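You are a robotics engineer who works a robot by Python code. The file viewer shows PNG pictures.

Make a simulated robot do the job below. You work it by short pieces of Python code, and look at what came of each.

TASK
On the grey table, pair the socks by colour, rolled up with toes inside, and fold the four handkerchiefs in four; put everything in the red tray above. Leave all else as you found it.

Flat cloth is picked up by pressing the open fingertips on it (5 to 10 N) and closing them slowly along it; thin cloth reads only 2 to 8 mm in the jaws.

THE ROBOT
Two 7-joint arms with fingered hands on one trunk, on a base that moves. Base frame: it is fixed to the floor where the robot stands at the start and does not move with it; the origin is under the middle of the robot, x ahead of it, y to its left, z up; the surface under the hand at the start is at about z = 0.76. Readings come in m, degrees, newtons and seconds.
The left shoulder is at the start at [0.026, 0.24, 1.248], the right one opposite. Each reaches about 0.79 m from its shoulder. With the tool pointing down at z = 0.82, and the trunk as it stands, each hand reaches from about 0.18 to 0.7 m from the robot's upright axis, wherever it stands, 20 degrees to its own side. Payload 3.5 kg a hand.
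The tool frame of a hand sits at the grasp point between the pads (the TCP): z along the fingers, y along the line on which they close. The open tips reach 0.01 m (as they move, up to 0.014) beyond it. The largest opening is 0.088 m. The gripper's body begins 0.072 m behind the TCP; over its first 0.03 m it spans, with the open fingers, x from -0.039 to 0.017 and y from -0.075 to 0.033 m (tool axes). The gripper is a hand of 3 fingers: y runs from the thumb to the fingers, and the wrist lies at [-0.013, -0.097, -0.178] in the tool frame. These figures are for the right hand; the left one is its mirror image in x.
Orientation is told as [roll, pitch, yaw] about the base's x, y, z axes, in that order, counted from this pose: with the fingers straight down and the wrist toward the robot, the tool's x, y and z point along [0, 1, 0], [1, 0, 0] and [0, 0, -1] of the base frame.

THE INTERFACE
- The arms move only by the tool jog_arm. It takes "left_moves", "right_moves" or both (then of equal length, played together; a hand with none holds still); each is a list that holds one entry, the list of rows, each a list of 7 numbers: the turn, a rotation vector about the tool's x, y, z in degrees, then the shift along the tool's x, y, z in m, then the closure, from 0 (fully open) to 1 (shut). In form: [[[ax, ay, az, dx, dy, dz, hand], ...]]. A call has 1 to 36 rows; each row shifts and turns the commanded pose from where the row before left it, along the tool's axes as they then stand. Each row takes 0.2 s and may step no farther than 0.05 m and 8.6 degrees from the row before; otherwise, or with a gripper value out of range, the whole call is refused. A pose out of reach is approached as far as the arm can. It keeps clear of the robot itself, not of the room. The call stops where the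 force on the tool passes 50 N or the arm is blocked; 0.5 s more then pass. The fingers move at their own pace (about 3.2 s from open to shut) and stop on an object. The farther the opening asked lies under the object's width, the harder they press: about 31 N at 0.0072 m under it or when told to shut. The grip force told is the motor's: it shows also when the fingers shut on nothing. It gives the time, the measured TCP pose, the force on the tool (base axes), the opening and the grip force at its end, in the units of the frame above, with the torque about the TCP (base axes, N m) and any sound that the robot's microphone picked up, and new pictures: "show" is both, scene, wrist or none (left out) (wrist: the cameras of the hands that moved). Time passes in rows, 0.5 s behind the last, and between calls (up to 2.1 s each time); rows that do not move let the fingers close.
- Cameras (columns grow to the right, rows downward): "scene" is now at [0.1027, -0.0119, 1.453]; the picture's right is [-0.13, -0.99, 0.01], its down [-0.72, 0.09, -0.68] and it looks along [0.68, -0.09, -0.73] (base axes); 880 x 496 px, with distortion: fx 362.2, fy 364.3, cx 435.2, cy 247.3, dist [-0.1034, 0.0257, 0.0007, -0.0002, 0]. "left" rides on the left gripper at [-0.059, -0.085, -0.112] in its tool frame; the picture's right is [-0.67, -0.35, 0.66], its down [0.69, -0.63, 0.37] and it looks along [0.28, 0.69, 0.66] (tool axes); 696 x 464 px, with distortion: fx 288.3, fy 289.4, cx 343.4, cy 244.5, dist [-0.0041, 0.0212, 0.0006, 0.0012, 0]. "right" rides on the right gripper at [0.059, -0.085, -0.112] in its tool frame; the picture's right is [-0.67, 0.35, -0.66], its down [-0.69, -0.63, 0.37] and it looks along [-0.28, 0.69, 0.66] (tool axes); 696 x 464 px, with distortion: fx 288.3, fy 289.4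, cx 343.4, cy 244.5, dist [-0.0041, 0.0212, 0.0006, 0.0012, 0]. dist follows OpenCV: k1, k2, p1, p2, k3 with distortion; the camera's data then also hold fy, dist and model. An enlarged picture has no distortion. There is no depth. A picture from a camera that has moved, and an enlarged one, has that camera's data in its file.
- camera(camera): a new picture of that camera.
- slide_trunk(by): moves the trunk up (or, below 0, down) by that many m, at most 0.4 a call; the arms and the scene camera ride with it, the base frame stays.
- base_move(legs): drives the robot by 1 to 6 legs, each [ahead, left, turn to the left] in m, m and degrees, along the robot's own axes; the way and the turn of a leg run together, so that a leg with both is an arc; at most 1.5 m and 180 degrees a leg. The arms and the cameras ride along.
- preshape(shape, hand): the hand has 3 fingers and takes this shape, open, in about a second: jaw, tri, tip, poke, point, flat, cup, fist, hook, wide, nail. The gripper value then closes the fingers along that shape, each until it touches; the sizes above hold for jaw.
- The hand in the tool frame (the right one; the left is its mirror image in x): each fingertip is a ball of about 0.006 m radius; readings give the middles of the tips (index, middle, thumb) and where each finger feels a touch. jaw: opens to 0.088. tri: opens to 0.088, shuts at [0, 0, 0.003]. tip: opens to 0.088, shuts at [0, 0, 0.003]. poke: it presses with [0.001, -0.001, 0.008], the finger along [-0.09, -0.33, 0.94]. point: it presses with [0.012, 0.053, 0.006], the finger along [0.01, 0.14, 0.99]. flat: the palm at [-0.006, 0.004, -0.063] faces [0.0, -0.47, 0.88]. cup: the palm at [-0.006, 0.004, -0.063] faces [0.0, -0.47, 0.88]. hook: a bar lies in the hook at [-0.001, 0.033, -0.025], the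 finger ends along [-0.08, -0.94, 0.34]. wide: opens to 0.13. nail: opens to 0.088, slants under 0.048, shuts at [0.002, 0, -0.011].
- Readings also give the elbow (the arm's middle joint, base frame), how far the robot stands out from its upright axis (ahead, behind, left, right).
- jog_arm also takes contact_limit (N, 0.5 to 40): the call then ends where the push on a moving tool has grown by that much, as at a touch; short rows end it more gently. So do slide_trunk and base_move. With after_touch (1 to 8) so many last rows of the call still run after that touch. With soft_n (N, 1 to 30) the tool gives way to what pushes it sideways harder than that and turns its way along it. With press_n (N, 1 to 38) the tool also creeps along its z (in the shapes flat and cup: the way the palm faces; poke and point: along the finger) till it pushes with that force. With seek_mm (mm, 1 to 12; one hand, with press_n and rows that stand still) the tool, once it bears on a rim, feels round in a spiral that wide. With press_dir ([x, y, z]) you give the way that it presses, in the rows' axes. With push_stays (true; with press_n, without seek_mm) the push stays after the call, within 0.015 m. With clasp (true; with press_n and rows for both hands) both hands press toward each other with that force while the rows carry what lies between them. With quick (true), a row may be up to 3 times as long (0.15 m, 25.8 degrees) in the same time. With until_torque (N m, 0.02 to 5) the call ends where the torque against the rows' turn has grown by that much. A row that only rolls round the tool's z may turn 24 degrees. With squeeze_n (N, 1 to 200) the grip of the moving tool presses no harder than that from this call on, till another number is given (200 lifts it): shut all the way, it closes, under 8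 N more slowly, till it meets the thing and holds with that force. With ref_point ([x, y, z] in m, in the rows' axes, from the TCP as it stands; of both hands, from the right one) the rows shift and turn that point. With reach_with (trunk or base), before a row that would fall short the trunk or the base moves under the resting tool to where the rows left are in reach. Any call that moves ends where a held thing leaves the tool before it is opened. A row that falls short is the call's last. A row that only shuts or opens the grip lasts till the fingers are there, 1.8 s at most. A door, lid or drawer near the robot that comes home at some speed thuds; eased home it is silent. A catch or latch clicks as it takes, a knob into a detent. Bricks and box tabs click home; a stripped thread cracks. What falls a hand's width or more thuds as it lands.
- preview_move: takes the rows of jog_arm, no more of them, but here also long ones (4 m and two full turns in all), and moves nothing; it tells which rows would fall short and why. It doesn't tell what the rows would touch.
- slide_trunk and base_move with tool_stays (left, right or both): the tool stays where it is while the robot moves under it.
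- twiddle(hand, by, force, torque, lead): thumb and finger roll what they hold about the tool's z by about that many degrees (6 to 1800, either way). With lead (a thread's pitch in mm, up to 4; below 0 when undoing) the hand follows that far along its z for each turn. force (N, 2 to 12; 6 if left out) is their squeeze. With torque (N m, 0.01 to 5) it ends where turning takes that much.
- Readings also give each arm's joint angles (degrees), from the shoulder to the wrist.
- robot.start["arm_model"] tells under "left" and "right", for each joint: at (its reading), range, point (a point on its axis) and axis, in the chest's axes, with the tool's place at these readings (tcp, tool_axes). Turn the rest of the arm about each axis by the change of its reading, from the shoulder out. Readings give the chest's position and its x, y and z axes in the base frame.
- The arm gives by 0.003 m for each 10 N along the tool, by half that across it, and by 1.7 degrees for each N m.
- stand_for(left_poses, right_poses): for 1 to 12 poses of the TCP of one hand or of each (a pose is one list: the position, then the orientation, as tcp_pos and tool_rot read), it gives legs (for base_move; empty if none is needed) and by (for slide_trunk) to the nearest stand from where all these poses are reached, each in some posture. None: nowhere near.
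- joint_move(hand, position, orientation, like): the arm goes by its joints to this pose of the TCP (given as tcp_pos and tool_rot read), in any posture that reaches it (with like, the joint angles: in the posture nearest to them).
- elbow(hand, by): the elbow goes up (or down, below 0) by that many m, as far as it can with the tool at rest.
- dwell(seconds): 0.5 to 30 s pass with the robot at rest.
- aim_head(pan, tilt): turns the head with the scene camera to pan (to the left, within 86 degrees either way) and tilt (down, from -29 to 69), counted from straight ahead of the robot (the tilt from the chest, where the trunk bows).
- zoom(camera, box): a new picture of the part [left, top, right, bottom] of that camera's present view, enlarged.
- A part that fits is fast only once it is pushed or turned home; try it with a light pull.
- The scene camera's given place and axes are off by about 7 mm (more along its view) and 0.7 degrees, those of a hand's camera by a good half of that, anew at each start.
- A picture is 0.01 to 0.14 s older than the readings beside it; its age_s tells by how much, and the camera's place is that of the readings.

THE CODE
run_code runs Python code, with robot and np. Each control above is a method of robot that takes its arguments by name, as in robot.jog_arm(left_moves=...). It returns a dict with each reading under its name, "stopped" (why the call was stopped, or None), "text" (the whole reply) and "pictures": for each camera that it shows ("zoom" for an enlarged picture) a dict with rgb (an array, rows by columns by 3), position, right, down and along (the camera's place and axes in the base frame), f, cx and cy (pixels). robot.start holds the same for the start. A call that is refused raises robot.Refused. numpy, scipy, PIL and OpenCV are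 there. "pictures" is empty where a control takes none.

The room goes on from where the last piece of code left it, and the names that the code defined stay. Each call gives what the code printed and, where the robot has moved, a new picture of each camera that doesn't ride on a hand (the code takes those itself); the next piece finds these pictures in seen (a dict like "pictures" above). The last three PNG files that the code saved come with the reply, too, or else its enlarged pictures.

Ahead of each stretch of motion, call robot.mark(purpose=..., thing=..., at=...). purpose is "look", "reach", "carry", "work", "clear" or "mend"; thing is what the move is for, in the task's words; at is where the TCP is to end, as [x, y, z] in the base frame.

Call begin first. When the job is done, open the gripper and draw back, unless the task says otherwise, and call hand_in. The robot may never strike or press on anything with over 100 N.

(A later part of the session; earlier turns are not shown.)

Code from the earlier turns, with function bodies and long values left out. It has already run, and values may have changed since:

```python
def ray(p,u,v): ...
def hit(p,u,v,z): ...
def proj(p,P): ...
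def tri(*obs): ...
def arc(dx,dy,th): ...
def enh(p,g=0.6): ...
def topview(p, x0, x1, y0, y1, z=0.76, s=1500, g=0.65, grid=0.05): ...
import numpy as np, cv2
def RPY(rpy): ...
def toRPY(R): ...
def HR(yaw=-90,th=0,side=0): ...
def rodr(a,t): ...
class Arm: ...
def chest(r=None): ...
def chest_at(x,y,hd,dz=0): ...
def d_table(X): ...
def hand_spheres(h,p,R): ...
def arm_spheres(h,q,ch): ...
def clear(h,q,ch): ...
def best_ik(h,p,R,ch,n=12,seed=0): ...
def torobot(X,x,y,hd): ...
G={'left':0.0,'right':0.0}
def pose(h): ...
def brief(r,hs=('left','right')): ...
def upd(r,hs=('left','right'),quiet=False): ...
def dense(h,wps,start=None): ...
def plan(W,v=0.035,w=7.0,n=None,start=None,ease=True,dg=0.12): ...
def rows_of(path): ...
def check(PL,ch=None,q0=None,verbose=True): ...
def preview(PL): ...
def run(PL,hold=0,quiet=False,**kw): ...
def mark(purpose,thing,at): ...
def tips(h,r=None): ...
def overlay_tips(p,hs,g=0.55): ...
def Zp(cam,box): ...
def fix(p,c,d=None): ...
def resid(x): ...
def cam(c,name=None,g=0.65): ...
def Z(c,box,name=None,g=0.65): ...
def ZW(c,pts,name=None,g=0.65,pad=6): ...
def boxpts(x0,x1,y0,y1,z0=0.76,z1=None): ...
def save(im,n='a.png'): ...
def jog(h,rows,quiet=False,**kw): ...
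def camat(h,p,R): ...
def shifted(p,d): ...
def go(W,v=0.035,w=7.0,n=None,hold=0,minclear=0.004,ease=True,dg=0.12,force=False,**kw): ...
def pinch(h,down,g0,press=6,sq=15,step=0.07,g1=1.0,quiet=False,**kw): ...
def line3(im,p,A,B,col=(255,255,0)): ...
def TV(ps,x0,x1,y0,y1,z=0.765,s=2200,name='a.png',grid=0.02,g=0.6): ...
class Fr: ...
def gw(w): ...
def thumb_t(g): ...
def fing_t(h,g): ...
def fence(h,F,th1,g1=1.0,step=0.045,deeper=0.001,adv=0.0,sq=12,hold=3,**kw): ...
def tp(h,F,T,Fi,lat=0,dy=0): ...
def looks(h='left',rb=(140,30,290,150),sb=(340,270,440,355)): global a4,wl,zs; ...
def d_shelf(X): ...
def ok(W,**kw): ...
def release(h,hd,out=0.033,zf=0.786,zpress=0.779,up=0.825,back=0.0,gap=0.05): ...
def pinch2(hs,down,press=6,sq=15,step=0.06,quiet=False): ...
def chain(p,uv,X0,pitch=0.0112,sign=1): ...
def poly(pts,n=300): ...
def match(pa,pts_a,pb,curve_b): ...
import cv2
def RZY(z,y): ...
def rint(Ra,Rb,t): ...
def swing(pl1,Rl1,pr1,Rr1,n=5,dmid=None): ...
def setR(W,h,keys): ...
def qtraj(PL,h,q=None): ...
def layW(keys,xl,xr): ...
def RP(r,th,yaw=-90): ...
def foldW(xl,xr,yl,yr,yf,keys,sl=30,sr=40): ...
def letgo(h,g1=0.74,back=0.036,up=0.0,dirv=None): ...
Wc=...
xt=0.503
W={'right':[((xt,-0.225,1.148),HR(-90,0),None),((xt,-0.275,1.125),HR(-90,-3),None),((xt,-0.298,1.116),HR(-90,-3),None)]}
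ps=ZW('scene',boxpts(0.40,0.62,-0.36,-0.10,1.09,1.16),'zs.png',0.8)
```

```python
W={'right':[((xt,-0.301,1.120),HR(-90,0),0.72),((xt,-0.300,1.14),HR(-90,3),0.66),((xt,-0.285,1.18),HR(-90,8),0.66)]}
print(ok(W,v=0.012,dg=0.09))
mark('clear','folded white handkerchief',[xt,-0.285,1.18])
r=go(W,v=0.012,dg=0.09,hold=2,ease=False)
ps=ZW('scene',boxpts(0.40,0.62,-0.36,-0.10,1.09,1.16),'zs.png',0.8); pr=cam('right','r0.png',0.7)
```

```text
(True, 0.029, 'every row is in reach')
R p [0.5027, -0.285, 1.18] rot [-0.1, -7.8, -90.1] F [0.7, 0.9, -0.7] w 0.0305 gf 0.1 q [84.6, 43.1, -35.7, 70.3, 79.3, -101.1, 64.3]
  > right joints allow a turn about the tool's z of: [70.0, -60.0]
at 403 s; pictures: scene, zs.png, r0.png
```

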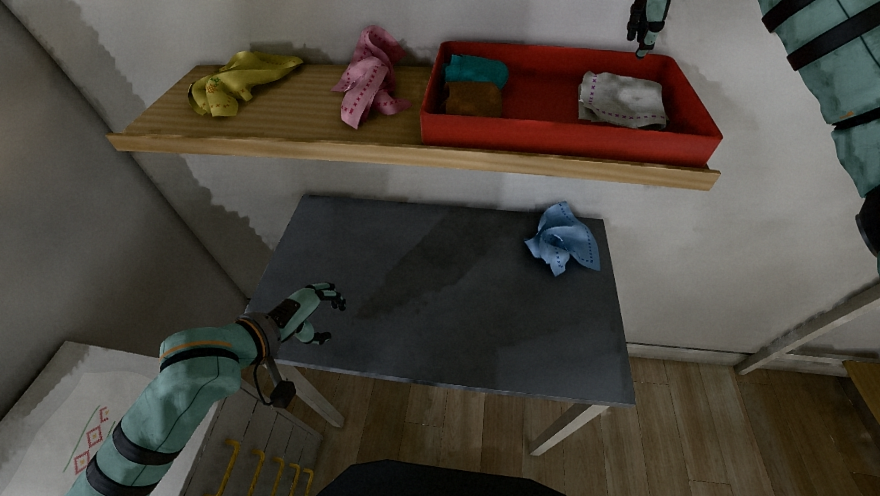

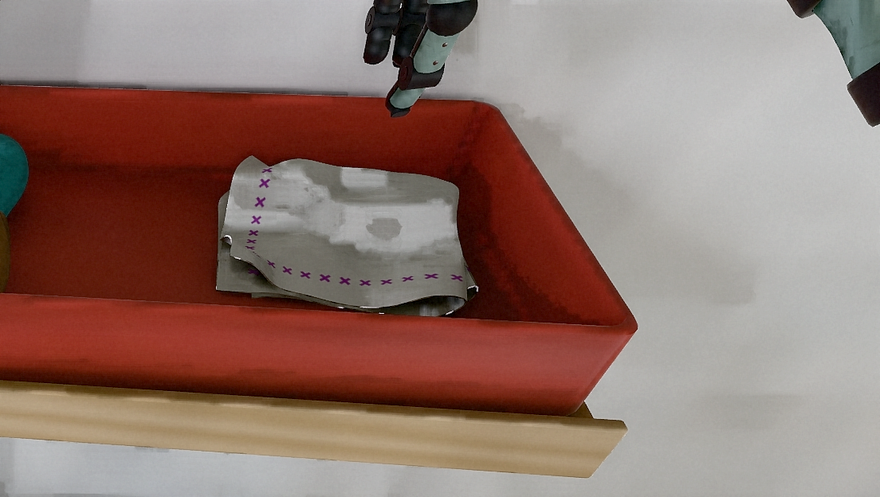

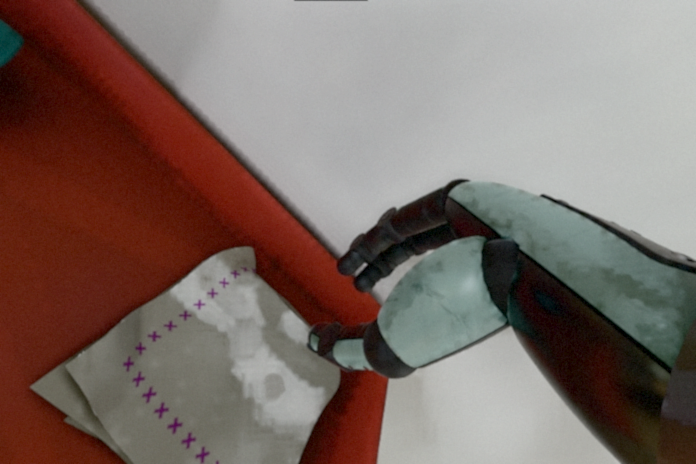

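```python
print('spine L top',tri((ps,251,156),(pr,251,248)),'corner',tri((ps,217,290),(pr,31,386)),'E tip',tri((ps,225,237),(pr,66,366)))
TV([ps,pr],0.42,0.62,-0.36,-0.14,z=1.105,s=2600,name='a.png',g=0.7)
zp=ZW('scene',boxpts(0.79,0.95,-0.36,-0.13,1.09,1.16),'zp.png',0.7); zy=ZW('scene',boxpts(0.98,1.2,-0.36,-0.13,1.09,1.14),'zy.png',0.7)
```

```text
spine L top (array([ 0.548 , -0.3231,  1.1209]), [0.0019, 0.0019]) corner (array([ 0.5736, -0.2153,  1.0989]), [0.0011, 0.0011]) E tip (array([ 0.573 , -0.2211,  1.1245]), [0.0047, 0.0047])
at 403 s; pictures: a.png, zp.png, zy.png
```

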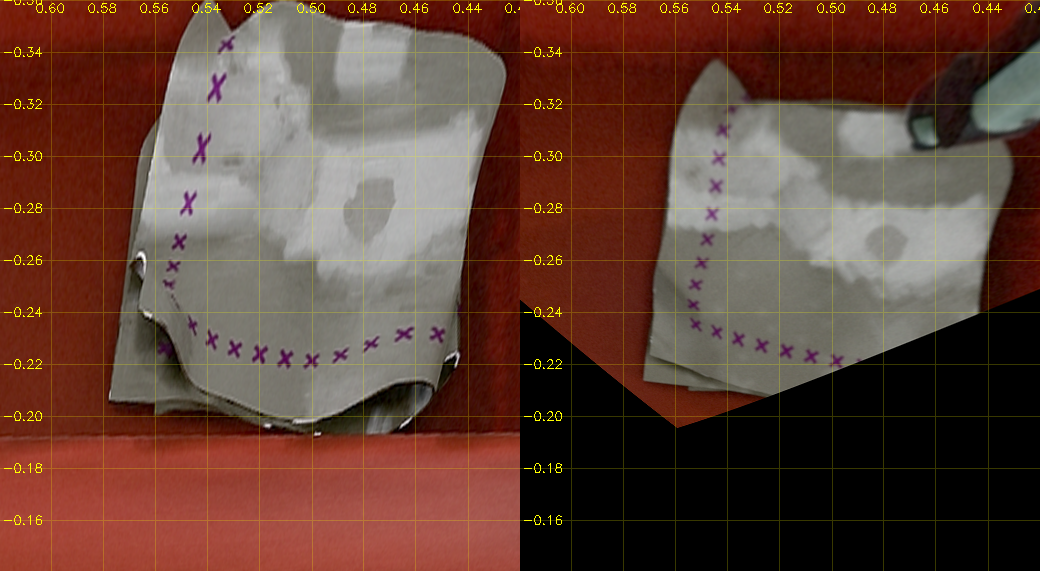

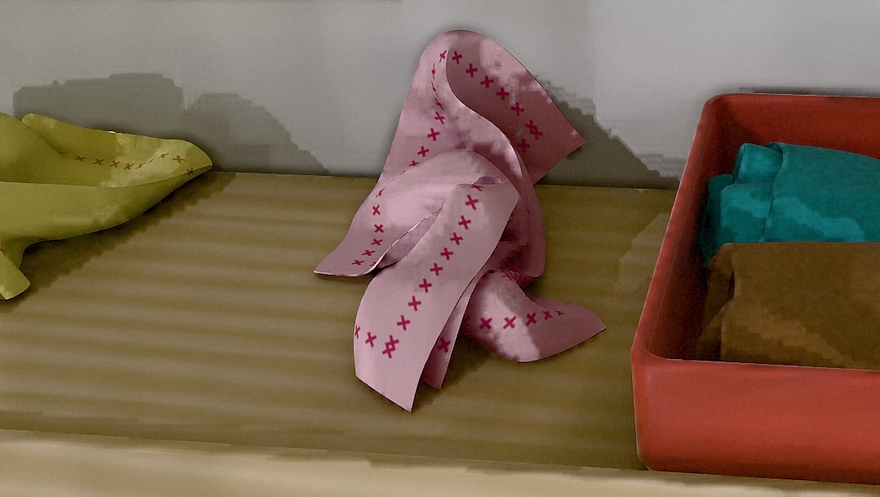

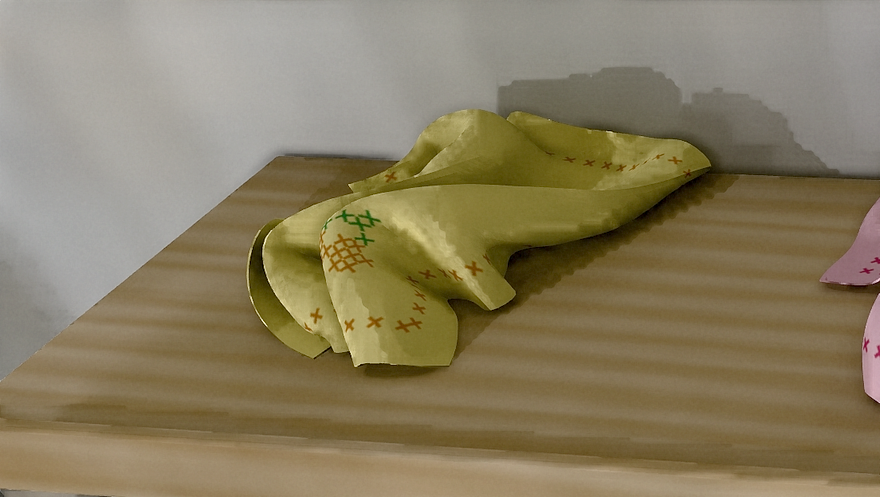

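```python
zb=ZW('scene',boxpts(0.42,0.61,-0.36,-0.16,0.76,0.80),'zb.png',0.6); zbl=ZW('left',boxpts(0.42,0.61,-0.36,-0.16,0.76,0.82),'zbl.png',0.6)
TV([zb],0.40,0.64,-0.40,-0.14,z=0.77,s=3000,name='a.png',g=0.55)
```

```text
at 403 s; pictures: zb.png, zbl.png, a.png
```

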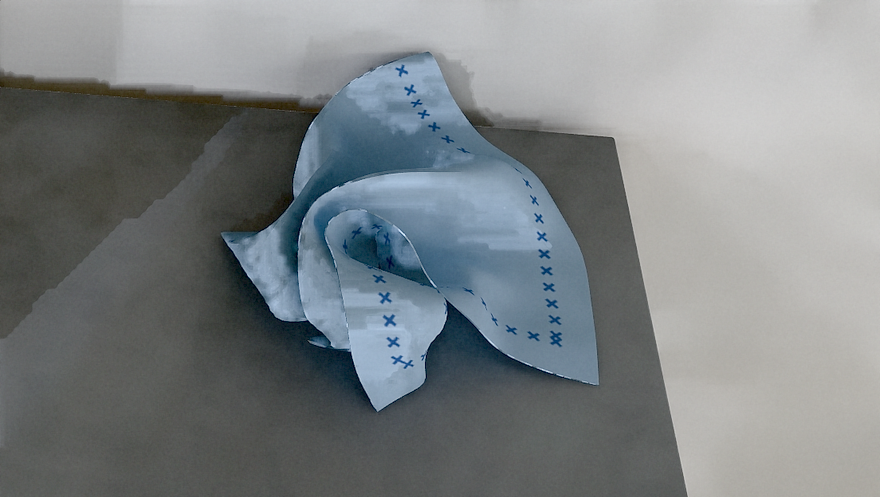

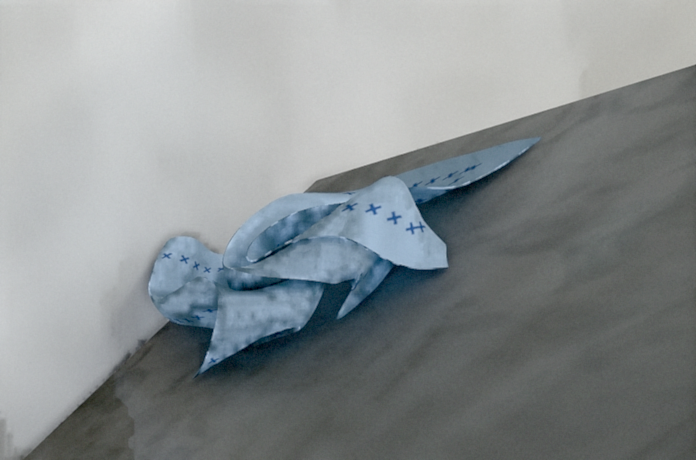

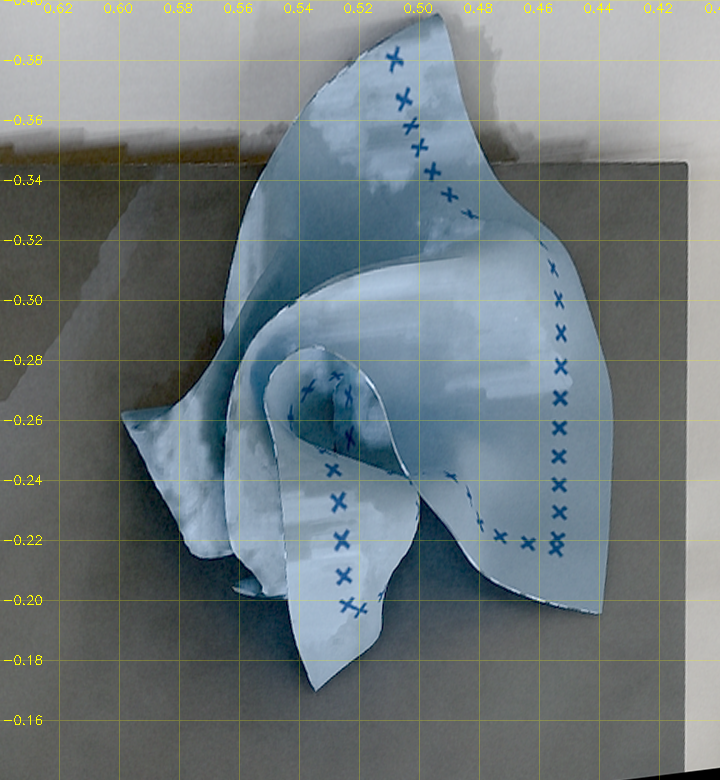

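```python
print('G',tri((zb,598,385),(zbl,539,139)),'Gst',tri((zb,556,339),(zbl,473,167)))
print('H',tri((zb,378,411),(zbl,448,267)),'Hst',tri((zb,402,362),(zbl,416,227)))
print('I',tri((zb,221,234),(zbl,197,376)))
for a,b in [((392,343),(394,217)),((390,320),(373,209)),((384,298),(349,206))]: print(tri((zb,*a),(zbl,*b)))
print('J?',tri((zb,308,340),(zbl,338,319)))
```

```text
G (array([ 0.4349, -0.2018,  0.7597]), [0.001, 0.001]) Gst (array([ 0.4507, -0.2219,  0.7628]), [0.0018, 0.0018])
H (array([ 0.5313, -0.1755,  0.7604]), [0.001, 0.001]) Hst (array([ 0.5244, -0.1901,  0.7781]), [0.0009, 0.0009])
I (array([ 0.5969, -0.2649,  0.7628]), [0.0023, 0.0023])
(array([ 0.531 , -0.1921,  0.7884]), [0.0008, 0.0008])
(array([ 0.533 , -0.1988,  0.7953]), [0.001, 0.001])
(array([ 0.5364, -0.206 ,  0.8011]), [0.0009, 0.0009])
J? (array([ 0.5593, -0.2098,  0.7605]), [0.0017, 0.0017])
at 403 s; pictures: none, as the robot has not moved
```

```python
for n,(u,v) in dict(P2=(411,410),P2st=(390,348),P1=(314,272),P3=(606,326)).items(): print(n,hit(zp,u,v,1.092),hit(zp,u,v,1.11))
W={'right':[((0.60,-0.235,1.20),HR(-88,14),0.6),((0.76,-0.16,1.20),HR(-82,20),0.55),((0.845,-0.135,1.175),HR(-78,22),0.55)]}
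print(ok(W)); _=check(plan(W))
```

```text
P2 [ 0.8894 -0.1622  1.092 ] [ 0.8784 -0.1357  1.11  ]
P2st [ 0.9112 -0.2066  1.092 ] [ 0.8989 -0.1775  1.11  ]
P1 [ 0.9653 -0.2662  1.092 ] [ 0.9497 -0.2334  1.11  ]
P3 [ 0.8209 -0.2342  1.092 ] [ 0.8142 -0.2033  1.11  ]
(True, 0.057, 'every row is in reach')
right rows 13 clear shelf/table/wall [0.07  0.39  0.057] at [12  1  0] ikerr 0.0002 qend [  96.   12.  -53.   87.   67. -113.  105.]
arm-arm 0.222 at 13
at 403 s; pictures: scene
```

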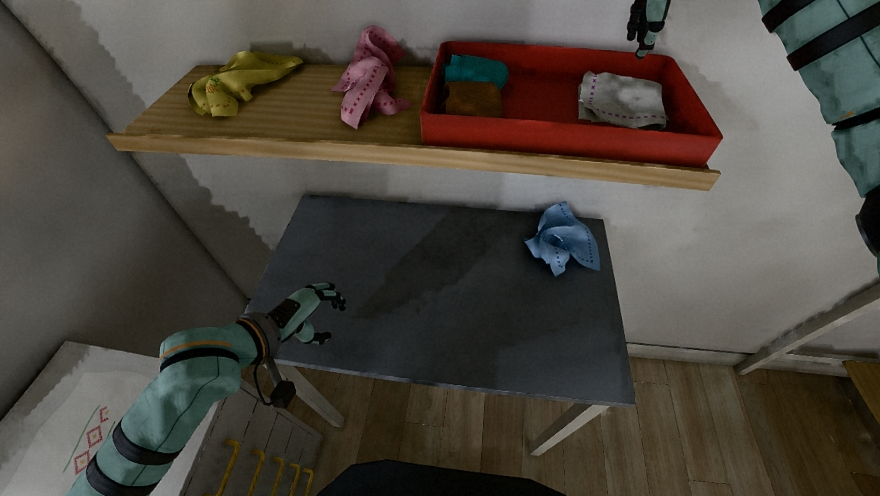

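```python
mark('reach','front corner of the pink handkerchief',[0.86,-0.145,1.165])
W['right'][-1]=((0.86,-0.145,1.165),HR(-76,20),0.55)
r=go(W,hold=1)
pr=cam('right','r0.png',0.7); zr=ZW('right',boxpts(0.81,0.97,-0.30,-0.15,1.09,1.13),'zr.png',0.7)
```

```text
R p [0.8605, -0.1439, 1.1645] rot [-0.3, -20.0, -75.9] F [0.4, 0.7, 1.4] w 0.0388 gf 0.0 q [96.5, 9.9, -52.9, 81.2, 65.4, -107.8, 99.9]
  > right joints allow a turn about the tool's z of: [40.0, -110.0]
at 406 s; pictures: scene, r0.png, zr.png
```

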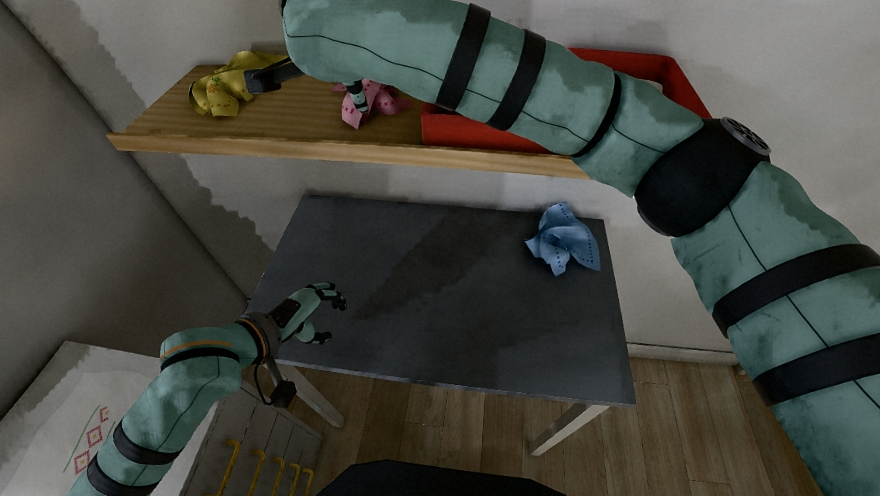

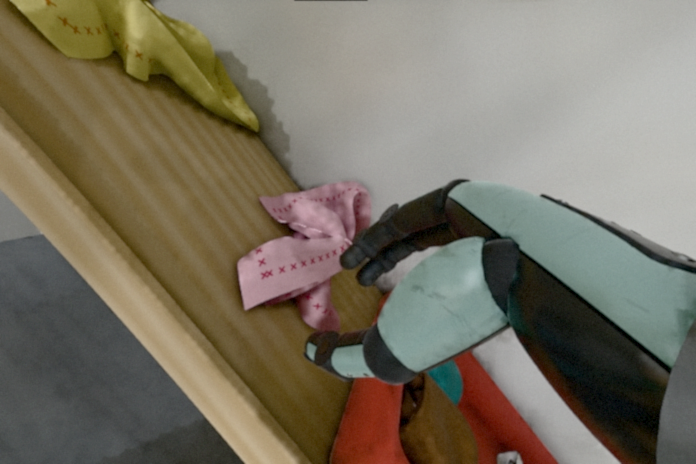

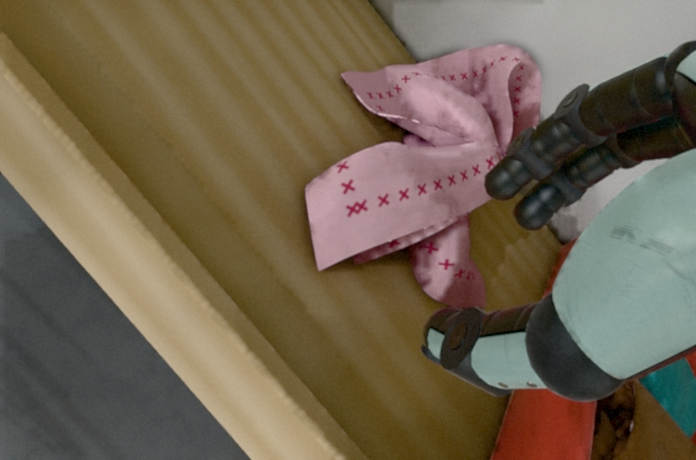

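```python
for n,a,b in [('tip',(411,410),(319,271)),('st',(390,348),(357,208)),('s1',(404,322),(384,200)),('s2',(415,303),(404,194)),('s3',(425,286),(422,189)),('s5',(447,253),(451,179)),('l1',(371,339),(348,187)),('l2',(358,331),(343,166)),('leftedge',(356,374),(305,185)),('under',(441,389),(356,263)),('P1',(314,272),(341,75))]:
    print(n,tri((zp,*a),(zr,*b)))
z2=ZW('right',boxpts(0.865,0.915,-0.21,-0.15,1.09,1.115),'z2.png',0.7)
```

```text
tip (array([ 0.8851, -0.1548,  1.0988]), [0.0017, 0.0017])
st (array([ 0.8942, -0.1687,  1.1176]), [0.002, 0.002])
s1 (array([ 0.8901, -0.1775,  1.1234]), [0.0014, 0.0014])
s2 (array([ 0.887 , -0.1848,  1.1273]), [0.0012, 0.0012])
s3 (array([ 0.884 , -0.1912,  1.1311]), [0.0012, 0.0012])
s5 (array([ 0.8791, -0.2093,  1.1351]), [0.0006, 0.0006])
l1 (array([ 0.9021, -0.1703,  1.1197]), [0.0016, 0.0016])
l2 (array([ 0.9099, -0.1772,  1.1187]), [0.0017, 0.0017])
leftedge (array([ 0.9142, -0.1758,  1.1002]), [0.0019, 0.0019])
under (array([ 0.878 , -0.1732,  1.0974]), [0.0018, 0.0018])
P1 (array([ 0.9495, -0.2338,  1.1107]), [0.0008, 0.0008])
at 406 s; pictures: z2.png
```

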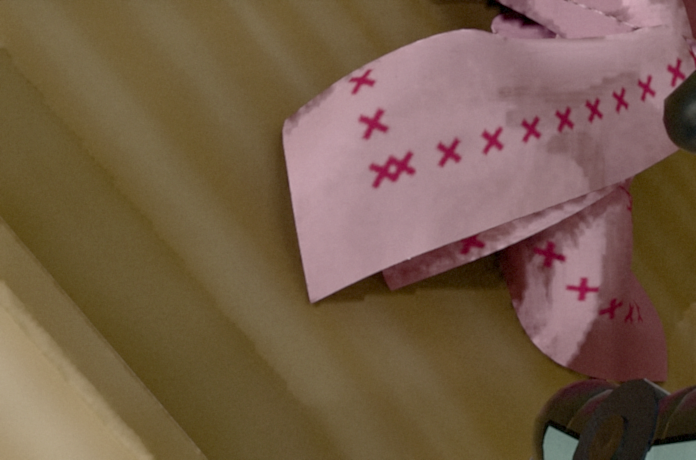

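```python
z2=ZW('right',boxpts(0.905,0.96,-0.27,-0.21,1.095,1.125),'z2.png',0.7)
im=enh(zp,0.7)[150:330,280:520]; save(cv2.resize(im,None,fx=4,fy=4,interpolation=cv2.INTER_CUBIC),'a.png')
zy2=ZW('right',boxpts(1.0,1.18,-0.34,-0.17,1.09,1.13),'zy2.png',0.7)
```

```text
at 406 s; pictures: z2.png, a.png, zy2.png
```

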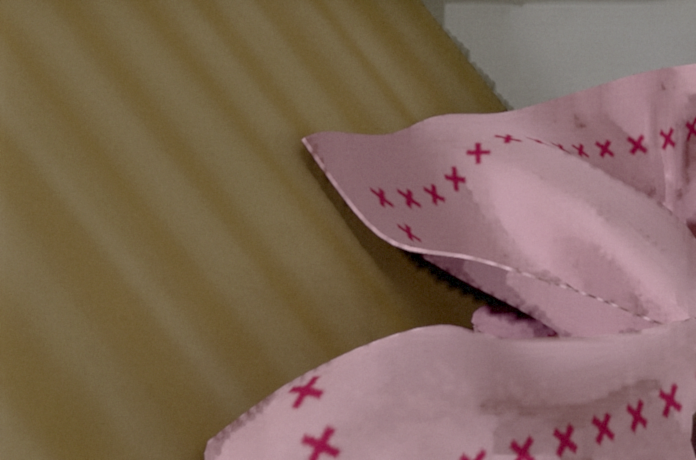

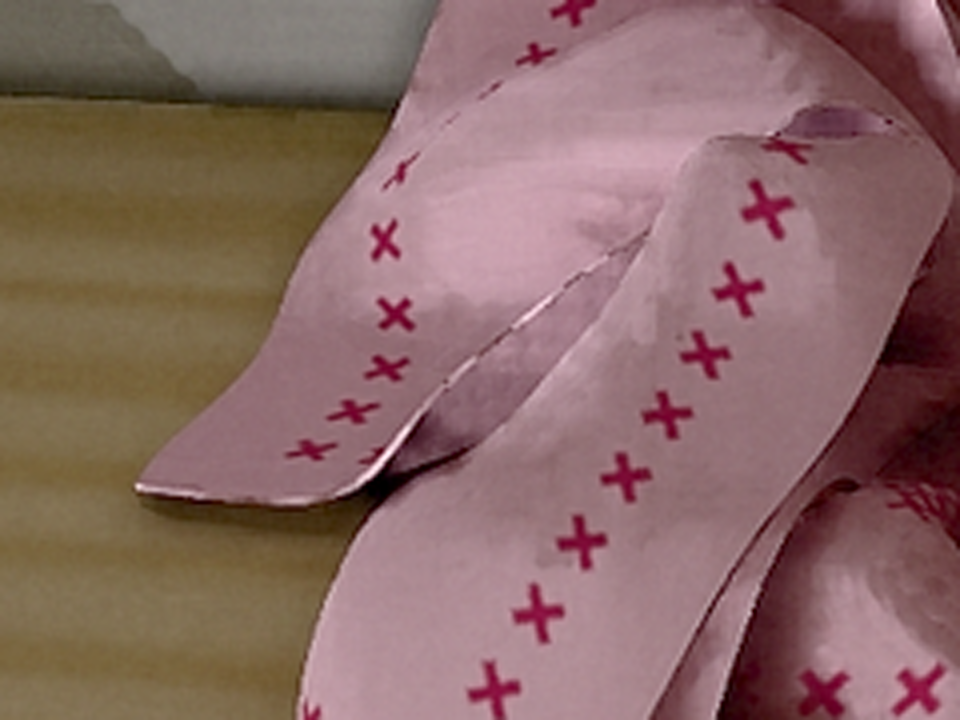

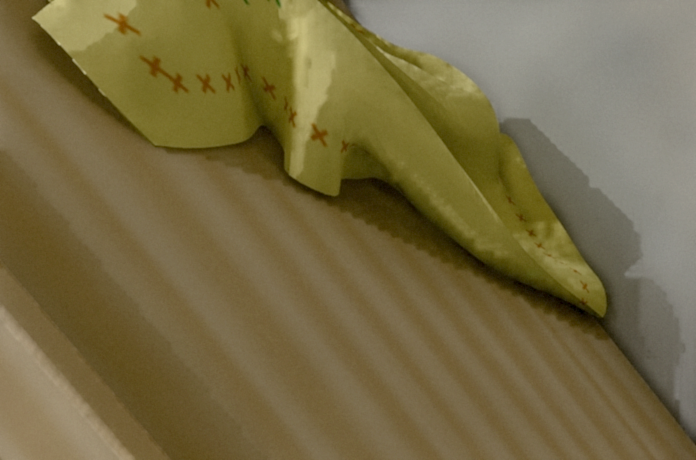

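```python
q_=lambda u,v:(280+u/4-0.4,150+v/4-0.4)
for n,a,b in [('tip',(135,488),(304,140)),('c',(311,449),(381,197)),('b1',(353,410),(408,198)),('b2',(387,367),(434,194)),('b3',(395,313),(456,178)),('b4',(385,240),(478,152)),('f1',(372,457),(408,233)),('edge',(345,495),(400,246))]:
    print(n,tri((zp,*q_(*a)),(z2,*b)))
```

```text
tip (array([ 0.9492, -0.2327,  1.1117]), [0.001, 0.001])
c (array([ 0.9366, -0.2522,  1.1062]), [0.0005, 0.0005])
b1 (array([ 0.9348, -0.2618,  1.1057]), [0.0003, 0.0003])
b2 (array([ 0.9336, -0.2712,  1.1059]), [0.0002, 0.0002])
b3 (array([ 0.9342, -0.2784,  1.1085]), [0.0002, 0.0002])
b4 (array([ 0.9362, -0.2849,  1.1134]), [0.0001, 0.0001])
f1 (array([ 0.9273, -0.2467,  1.1087]), [0.0007, 0.0007])
edge (array([ 0.924 , -0.2298,  1.1144]), [0.0015, 0.0015])
at 406 s; pictures: none, as the robot has not moved
```

```python
Fq=Fr(np.array([0.9366,-0.2522,0]),-123)
w1=tp('left',Fq,(-0.048,1.114),(-0.010,1.139)); w2=tp('left',Fq,(-0.034,1.103),(0.002,1.126))
print(w2[0],toRPY(w2[1]),w2[2])
W={'left':[((0.96,0.01,0.96),HR(-115,20),0.6),((1.0,-0.025,1.08),HR(-128,26),0.6),((1.01,-0.08,1.165),HR(-128,30),0.6),((0.985,-0.17,1.16),HR(-124,31),0.6),w1,w2],
   'right':[((0.79,-0.085,1.175),HR(-74,20),0.55),((0.71,-0.04,1.14),HR(-70,18,8),0.55),((0.665,-0.025,1.05),HR(-74,12,28),0.55),((0.645,-0.005,0.96),HR(-82,5,52),0.55),((0.64,0.01,0.91),HR(-88,0,68),0.55),((0.64,0.015,0.90),HR(-88,0,70),0.55)]}
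print(ok(W)); _=check(plan(W))
```

```text
[ 0.946  -0.2377  1.1169] [   0.      -33.2446 -123.    ] 0.6526434629127861
(True, 0.027, 'every row is in reach')
left rows 18 clear shelf/table/wall [0.027 0.149 0.124] at [18  0 18] ikerr 0.0001 qend [ 50.  60. -22.  93.  89. -50.  10.]
right rows 18 clear shelf/table/wall [0.054 0.126 0.21 ] at [10 18  0] ikerr 0.0002 qend [  5.  41. -31. 121.  64. -26.  60.]
arm-arm 0.207 at 2
at 406 s; pictures: scene
```

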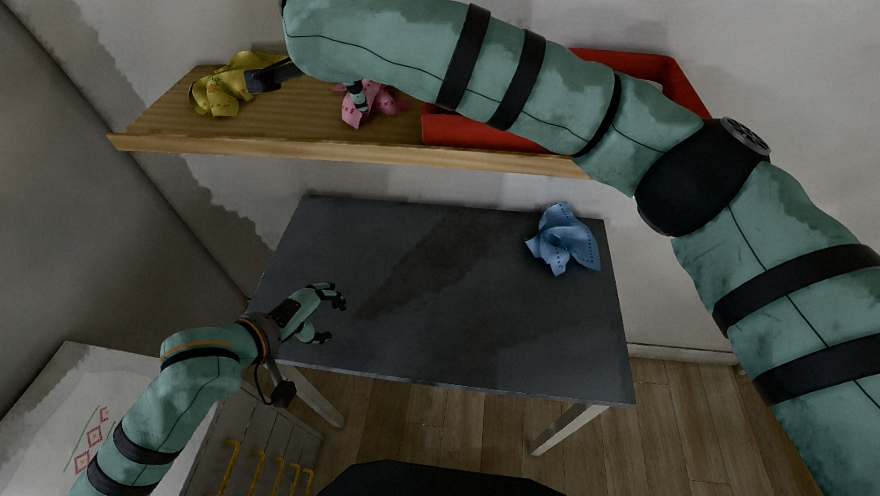

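```python
mark('reach','left corner of the pink handkerchief',w2[0].tolist())
r=go(W,hold=1,v=0.032)
print(tips('left'))
zl=Z('left',[270,200,470,400],'zl.png',0.7); zs=ZW('scene',boxpts(0.88,0.99,-0.3,-0.19,1.09,1.14),'zs.png',0.7)
```

```text
L p [0.9473, -0.2376, 1.1175] rot [-0.1, -33.3, -122.8] F [-1.5, -1.0, -1.5] w 0.0314 gf 0.3 q [49.1, 58.5, -18.9, 93.6, 88.4, -51.9, 9.7]
R p [0.6407, 0.0143, 0.8995] rot [70.2, -0.1, -87.7] F [-1.4, 0.5, 2.6] w 0.0389 gf 0.0 q [5.9, 42.0, -32.7, 121.0, 62.6, -24.8, 61.2]
  > left joints allow a turn about the tool's z of: [230.0, -110.0]
  > right joints allow a turn about the tool's z of: [90.0, -10.0]
[[ 0.9329 -0.2516  1.1267]
 [ 0.9446 -0.2589  1.1263]
 [ 0.9569 -0.223   1.1035]]
at 410 s; pictures: scene, zl.png, zs.png
```

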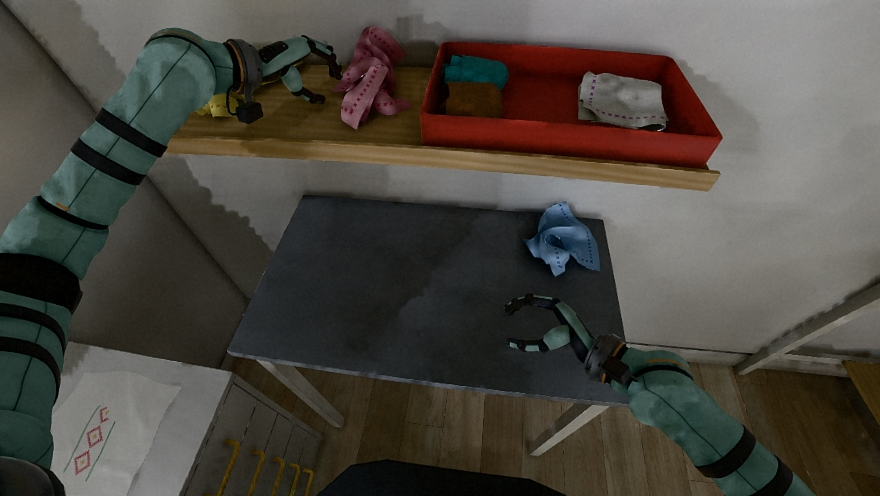

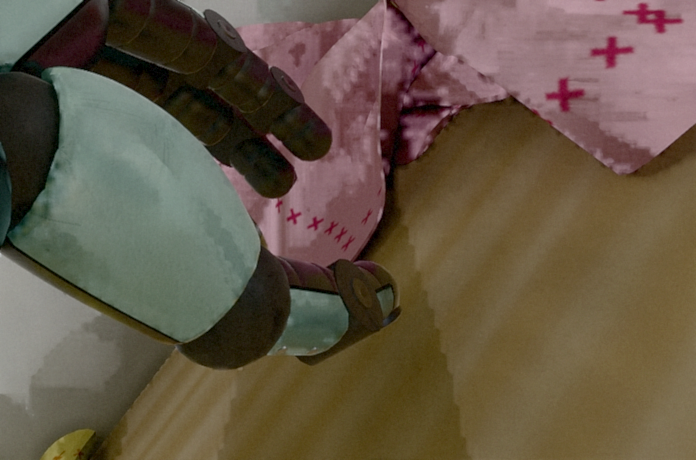

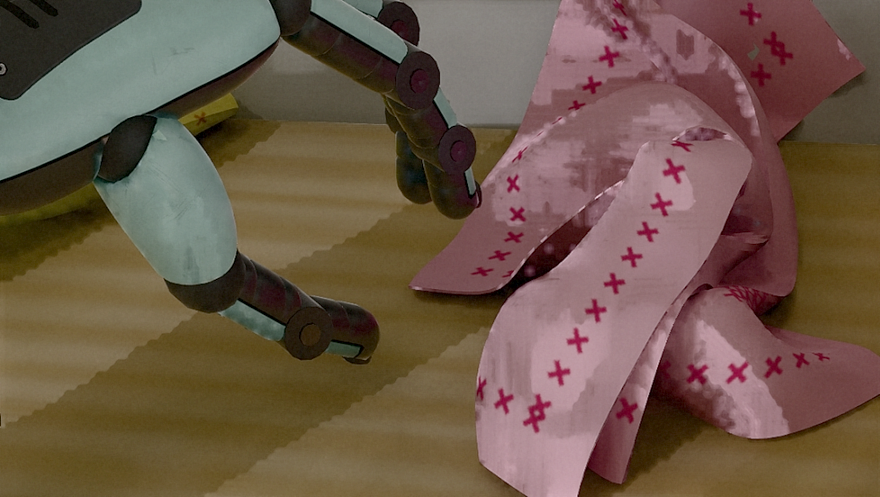

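```python
print(tri((zs,483,272),(zl,341,235)),tri((zs,499,255),(zl,315,224)),tri((zs,514,237),(zl,294,217)))
print(proj(zs,tips('left')).round(0),proj(zl,tips('left')).round(0), proj(zs,np.array([[0.9492,-0.2327,1.1117],[0.9366,-0.2522,1.1062]])).round(0))
```

```text
(array([ 0.9429, -0.267 ,  1.0985]), [0.0012, 0.0012]) (array([ 0.9425, -0.2784,  1.1001]), [0.0036, 0.0036]) (array([ 0.9423, -0.2899,  1.1012]), [0.0053, 0.0053])
[[477. 193.]
 [443. 179.]
 [375. 330.]] [[310. 139.]
 [274. 177.]
 [372. 299.]] [[408. 283.]
 [482. 268.]]
at 410 s; pictures: none, as the robot has not moved
```

```python
for a,b in zip([(483,272),(499,255),(514,237),(517,213),(513,184),(508,273)],[(347,243),(341,235),(333,229),(315,224),(294,217),(366,217)]): print(tri((zs,*a),(zl,*b)))
print(tri((z2,381,197),(zl,347,243)),tri((z2,478,152),(zl,294,217)))
```

```text
(array([ 0.9436, -0.2686,  1.0964]), [0.0001, 0.0001])
(array([ 0.9415, -0.2774,  1.0963]), [0.0004, 0.0004])
(array([ 0.9401, -0.2874,  1.096 ]), [0.0008, 0.0008])
(array([ 0.9411, -0.2958,  1.0987]), [0.0008, 0.0008])
(array([ 0.9428, -0.3018,  1.1038]), [0.001, 0.001])
(array([ 0.9352, -0.2659,  1.0976]), [0.0002, 0.0002])
(array([ 0.9418, -0.2784,  1.0924]), [0.0001, 0.0001]) (array([ 0.941 , -0.3133,  1.0998]), [0.0004, 0.0004])
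at 410 s; pictures: none, as the robot has not moved
```

```python
Fq=Fr(np.array([0.9447,-0.273,0]),-123)
w1=tp('left',Fq,(-0.044,1.106),(-0.004,1.122)); w2=tp('left',Fq,(-0.035,1.102),(0.005,1.106))
print(w2[0],toRPY(w2[1]),w2[2])
W={'left':[w1,w2]}; print(ok(W,v=0.012))
mark('reach','left corner of the pink handkerchief',w2[0].tolist())
r=go(W,hold=1,v=0.012)
print(tips('left'))
zl=Z('left',[270,200,470,400],'zl.png',0.7); zs=ZW('scene',boxpts(0.90,1.0,-0.31,-0.21,1.09,1.13),'zs.png',0.7)
```

```text
[ 0.9529 -0.2604  1.1068] [   0.       -6.4232 -123.    ] 0.6816149139714534
(True, 0.028, 'every row is in reach')
L p [0.9532, -0.2604, 1.1066] rot [0.3, -6.4, -123.0] F [0.3, -2.2, -1.0] w 0.0283 gf 0.1 q [72.4, 54.1, -34.9, 70.8, 102.3, -82.5, 15.6]
  > left joints allow a turn about the tool's z of: [40.0, -130.0]
[[ 0.9374 -0.2734  1.1056]
 [ 0.95   -0.2825  1.1055]
 [ 0.9645 -0.2436  1.1023]]
at 412 s; pictures: scene, zl.png, zs.png
```

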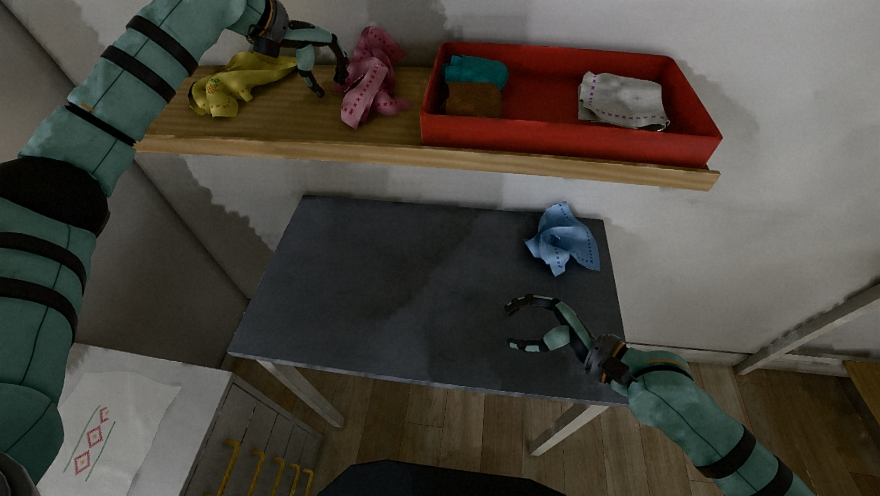

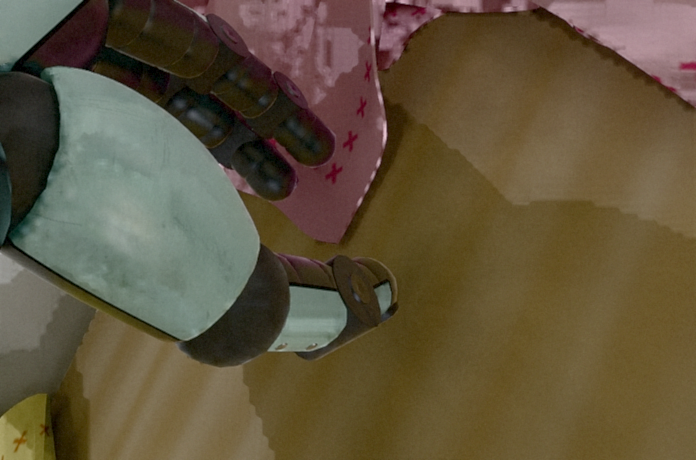

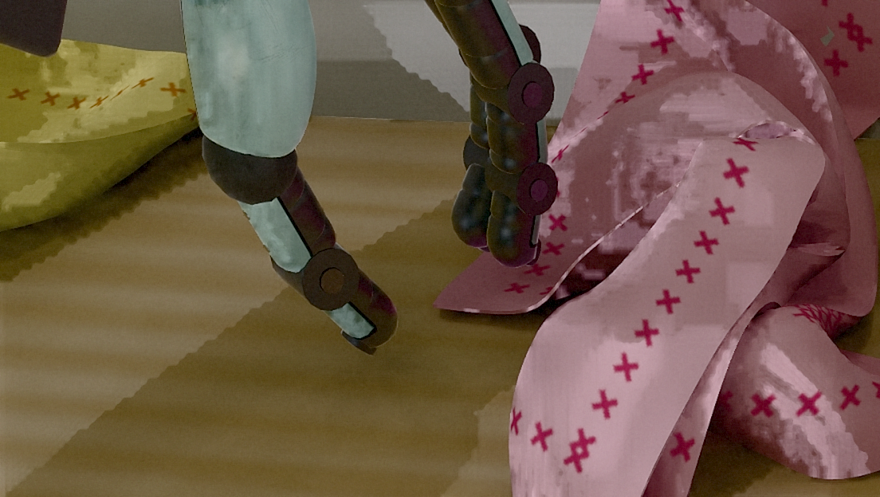

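```python
print('tip',tri((zs,433,306),(zl,340,243)),'st',tri((zs,516,288),(zl,333,174)))
g0=G['left']
rows=[[2.5,0,0,0,0.001,0.004,g0],[0,0,0,0,0,0.002,g0]]+[[0,0,0,0,0,0,g0]]*4+[[0,0,0,0,0,0,min(1,a)] for a in np.arange(g0+0.055,1.04,0.055)]+[[0,0,0,0,0,0,1]]*2
r=jog('left',rows,press_n=5,squeeze_n=12)
print(tips('left'))
zl=Z('left',[270,200,470,400],'zl.png',0.7); zs=ZW('scene',boxpts(0.90,1.0,-0.31,-0.21,1.09,1.13),'zs.png',0.7)
```

```text
tip (array([ 0.9589, -0.2569,  1.0994]), [0.0024, 0.0024]) st (array([ 0.9437, -0.271 ,  1.0972]), [0.002, 0.002])
STOPPED: stopped in row 12 (left hand): the held thing left the tool; the commanded pose is now the measured one
L p [0.9512, -0.2617, 1.1006] rot [0.0, -4.1, -123.0] F [-1.0, 0.4, 4.3] w 0.0 gf 0.1 q [73.7, 52.8, -36.1, 68.1, 103.0, -84.4, 15.7]
  > left joints allow a turn about the tool's z of: [40.0, -130.0]
  > stopped in row 12 (left hand): the held thing left the tool; the commanded pose is now the measured one
[[ 0.9445 -0.2636  1.0972]
 [ 0.9557 -0.2708  1.0978]
 [ 0.9539 -0.259   1.0982]]
at 416 s; pictures: scene, zl.png, zs.png
```

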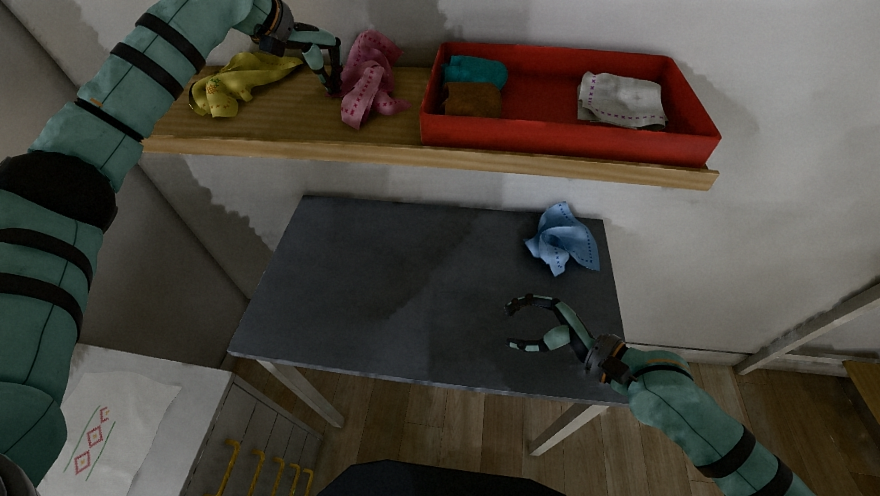

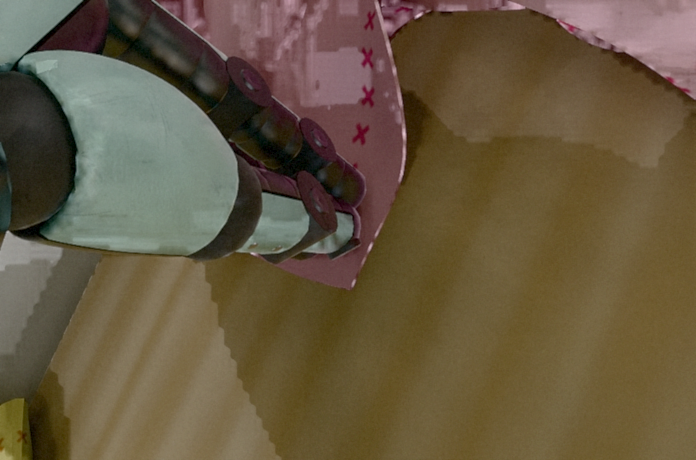

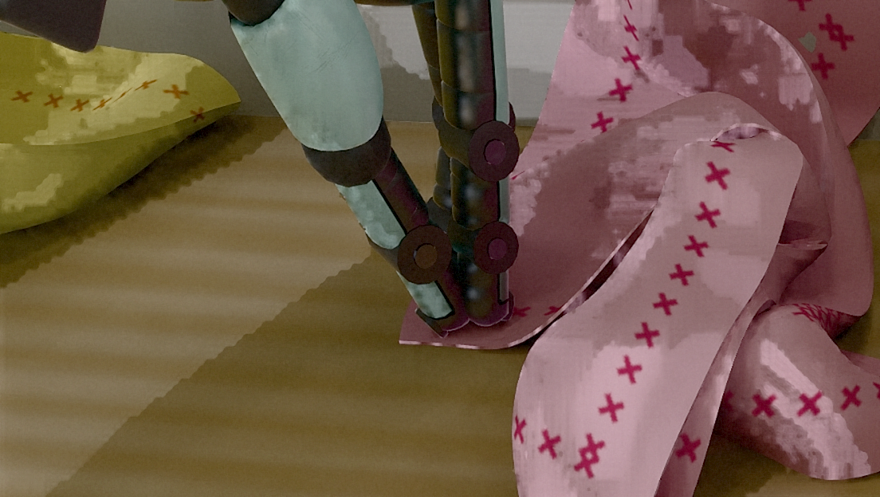

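```python
T1=hit(zs,400,343,1.092); T2=hit(zl,352,289,1.092); print(T1,T2,hit(zl,361,133,1.094),hit(zl,367,96,1.096))
tipP=(T1+T2)/2
u=np.array([np.cos(np.radians(-127)),np.sin(np.radians(-127)),0])
P=tipP+0.028*u; P[2]=1.108; print(P)
G['left']=1.0
mark('mend','left corner of the pink handkerchief',P.tolist())
p,R=pose('left')
r=go({'left':[(p+[0,0,0.009],None,0.97),(P+[0,0,0.002],HR(-127,3),0.72)]},v=0.01,dg=0.1,hold=2,ease=False)
print(tips('left'))
zl=Z('left',[270,200,470,400],'zl.png',0.7); zs=ZW('scene',boxpts(0.90,1.0,-0.31,-0.21,1.09,1.13),'zs.png',0.7)
```

```text
[ 0.9683 -0.2488  1.092 ] [ 0.9633 -0.2542  1.092 ] [ 0.9291 -0.2683  1.094 ] [ 0.9202 -0.2693  1.096 ]
[ 0.949  -0.2739  1.108 ]
L p [0.9496, -0.2743, 1.1081] rot [0.1, -3.0, -126.8] F [-0.8, -2.1, -1.4] w 0.0217 gf 0.2 q [77.6, 49.4, -35.9, 59.4, 106.0, -87.8, 8.8]
  > left joints allow a turn about the tool's z of: [30.0, -120.0]
[[ 0.9343 -0.2862  1.1049]
 [ 0.9467 -0.295   1.1059]
 [ 0.9614 -0.2601  1.104 ]]
at 418 s; pictures: scene, zl.png, zs.png
```

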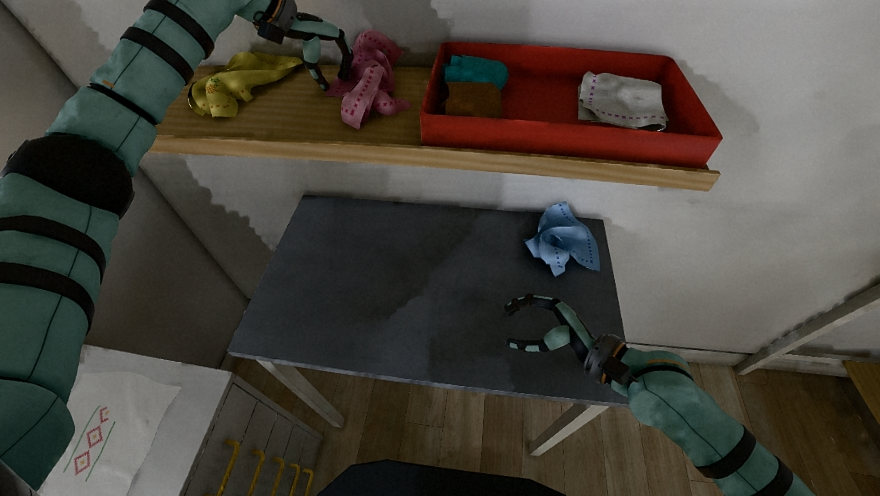

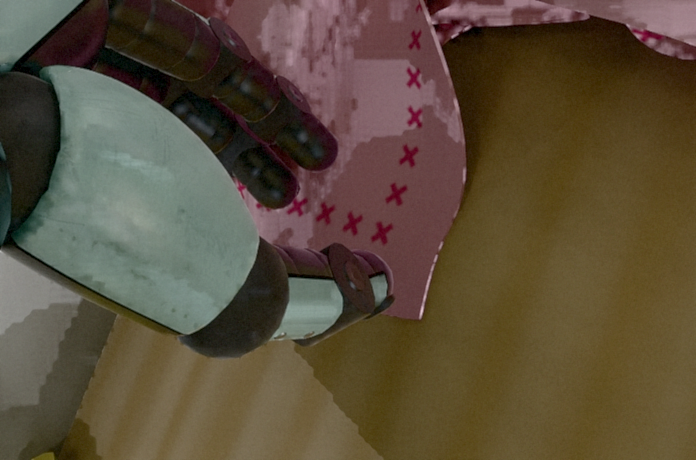

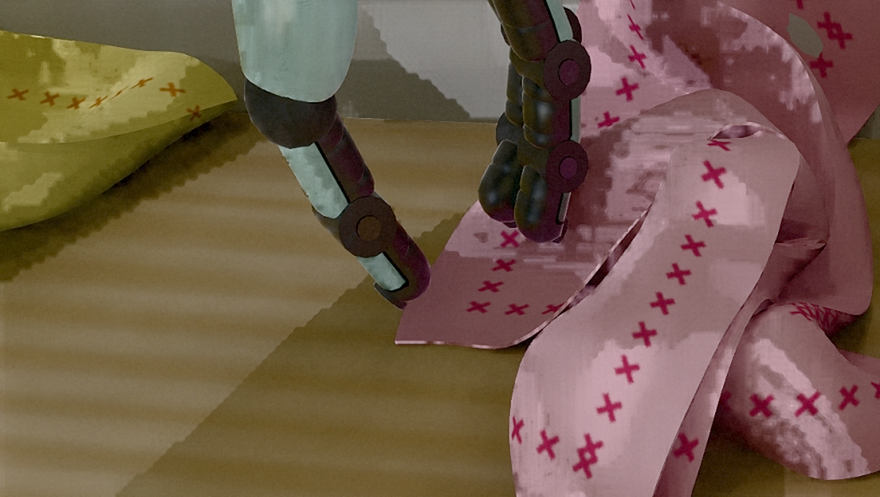

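```python
print('tip',tri((zs,395,343),(zl,421,319)),'st',tri((zs,478,307),(zl,382,233)),'b3',tri((zs,510,239),(zl,297,206)),'f2',tri((zs,552,309),(zl,409,156)))
for z in [1.091,1.096,1.101]: print(z,hit(zl,421,319,z),hit(zl,382,233,z),hit(zs,395,343,z),hit(zs,478,307,z))
print(proj(zs,tips('left')).round(0),proj(zl,tips('left')).round(0))
```

```text
tip (array([ 0.9657, -0.2494,  1.0938]), [0.0034, 0.0034]) st (array([ 0.9507, -0.265 ,  1.0954]), [0.0027, 0.0027]) b3 (array([ 0.9502, -0.2901,  1.0994]), [0.0022, 0.0022]) f2 (array([ 0.932 , -0.2639,  1.0965]), [0.0025, 0.0025])
1.091 [ 0.9634 -0.254   1.091 ] [ 0.9484 -0.2713  1.091 ] [ 0.9696 -0.2502  1.091 ] [ 0.9548 -0.2688  1.091 ]
1.096 [ 0.9632 -0.2507  1.096 ] [ 0.9489 -0.2672  1.096 ] [ 0.9652 -0.2414  1.096 ] [ 0.9507 -0.2597  1.096 ]
1.101 [ 0.9631 -0.2473  1.101 ] [ 0.9493 -0.2632  1.101 ] [ 0.9608 -0.2326  1.101 ] [ 0.9466 -0.2506  1.101 ]
[[568. 220.]
 [529. 196.]
 [427. 271.]] [[321. 148.]
 [277. 188.]
 [366. 288.]]
at 418 s; pictures: none, as the robot has not moved
```

```python
u=np.array([np.cos(np.radians(-133)),np.sin(np.radians(-133)),0]); P=np.array([0.9565,-0.2590,0])+0.0185*u; P[2]=1.1035
r=go({'left':[(P,HR(-133,3),0.72)]},v=0.01,hold=0,quiet=True)
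g0=0.72
rows=[[0,0,0,0,0,0.003,g0]]+[[0,0,0,0,0,0,g0]]*5+[[0,0,0,0,0,0,min(1,a)] for a in np.arange(g0+0.056,1.04,0.056)]+[[0,0,0,0,0,0,1]]*2
r=jog('left',rows,press_n=6,squeeze_n=14)
print(tips('left'))
zl=Z('left',[270,200,470,400],'zl.png',0.7); zs=ZW('scene',boxpts(0.90,1.0,-0.31,-0.21,1.09,1.13),'zs.png',0.7)
```

```text
STOPPED: stopped in row 8 (left hand): the held thing left the tool; the commanded pose is now the measured one
L p [0.9432, -0.2724, 1.0983] rot [-0.1, -2.9, -133.0] F [0.5, -0.5, -0.9] w 0.0121 gf 13.0 q [77.2, 47.6, -34.6, 56.8, 109.1, -89.5, 1.8]
  > left joints allow a turn about the tool's z of: [20.0, -130.0]
  > stopped in row 8 (left hand): the held thing left the tool; the commanded pose is now the measured one
[[ 0.9355 -0.273   1.0981]
 [ 0.9435 -0.2852  1.0975]
 [ 0.9435 -0.2711  1.0991]]
at 421 s; pictures: scene, zl.png, zs.png
```

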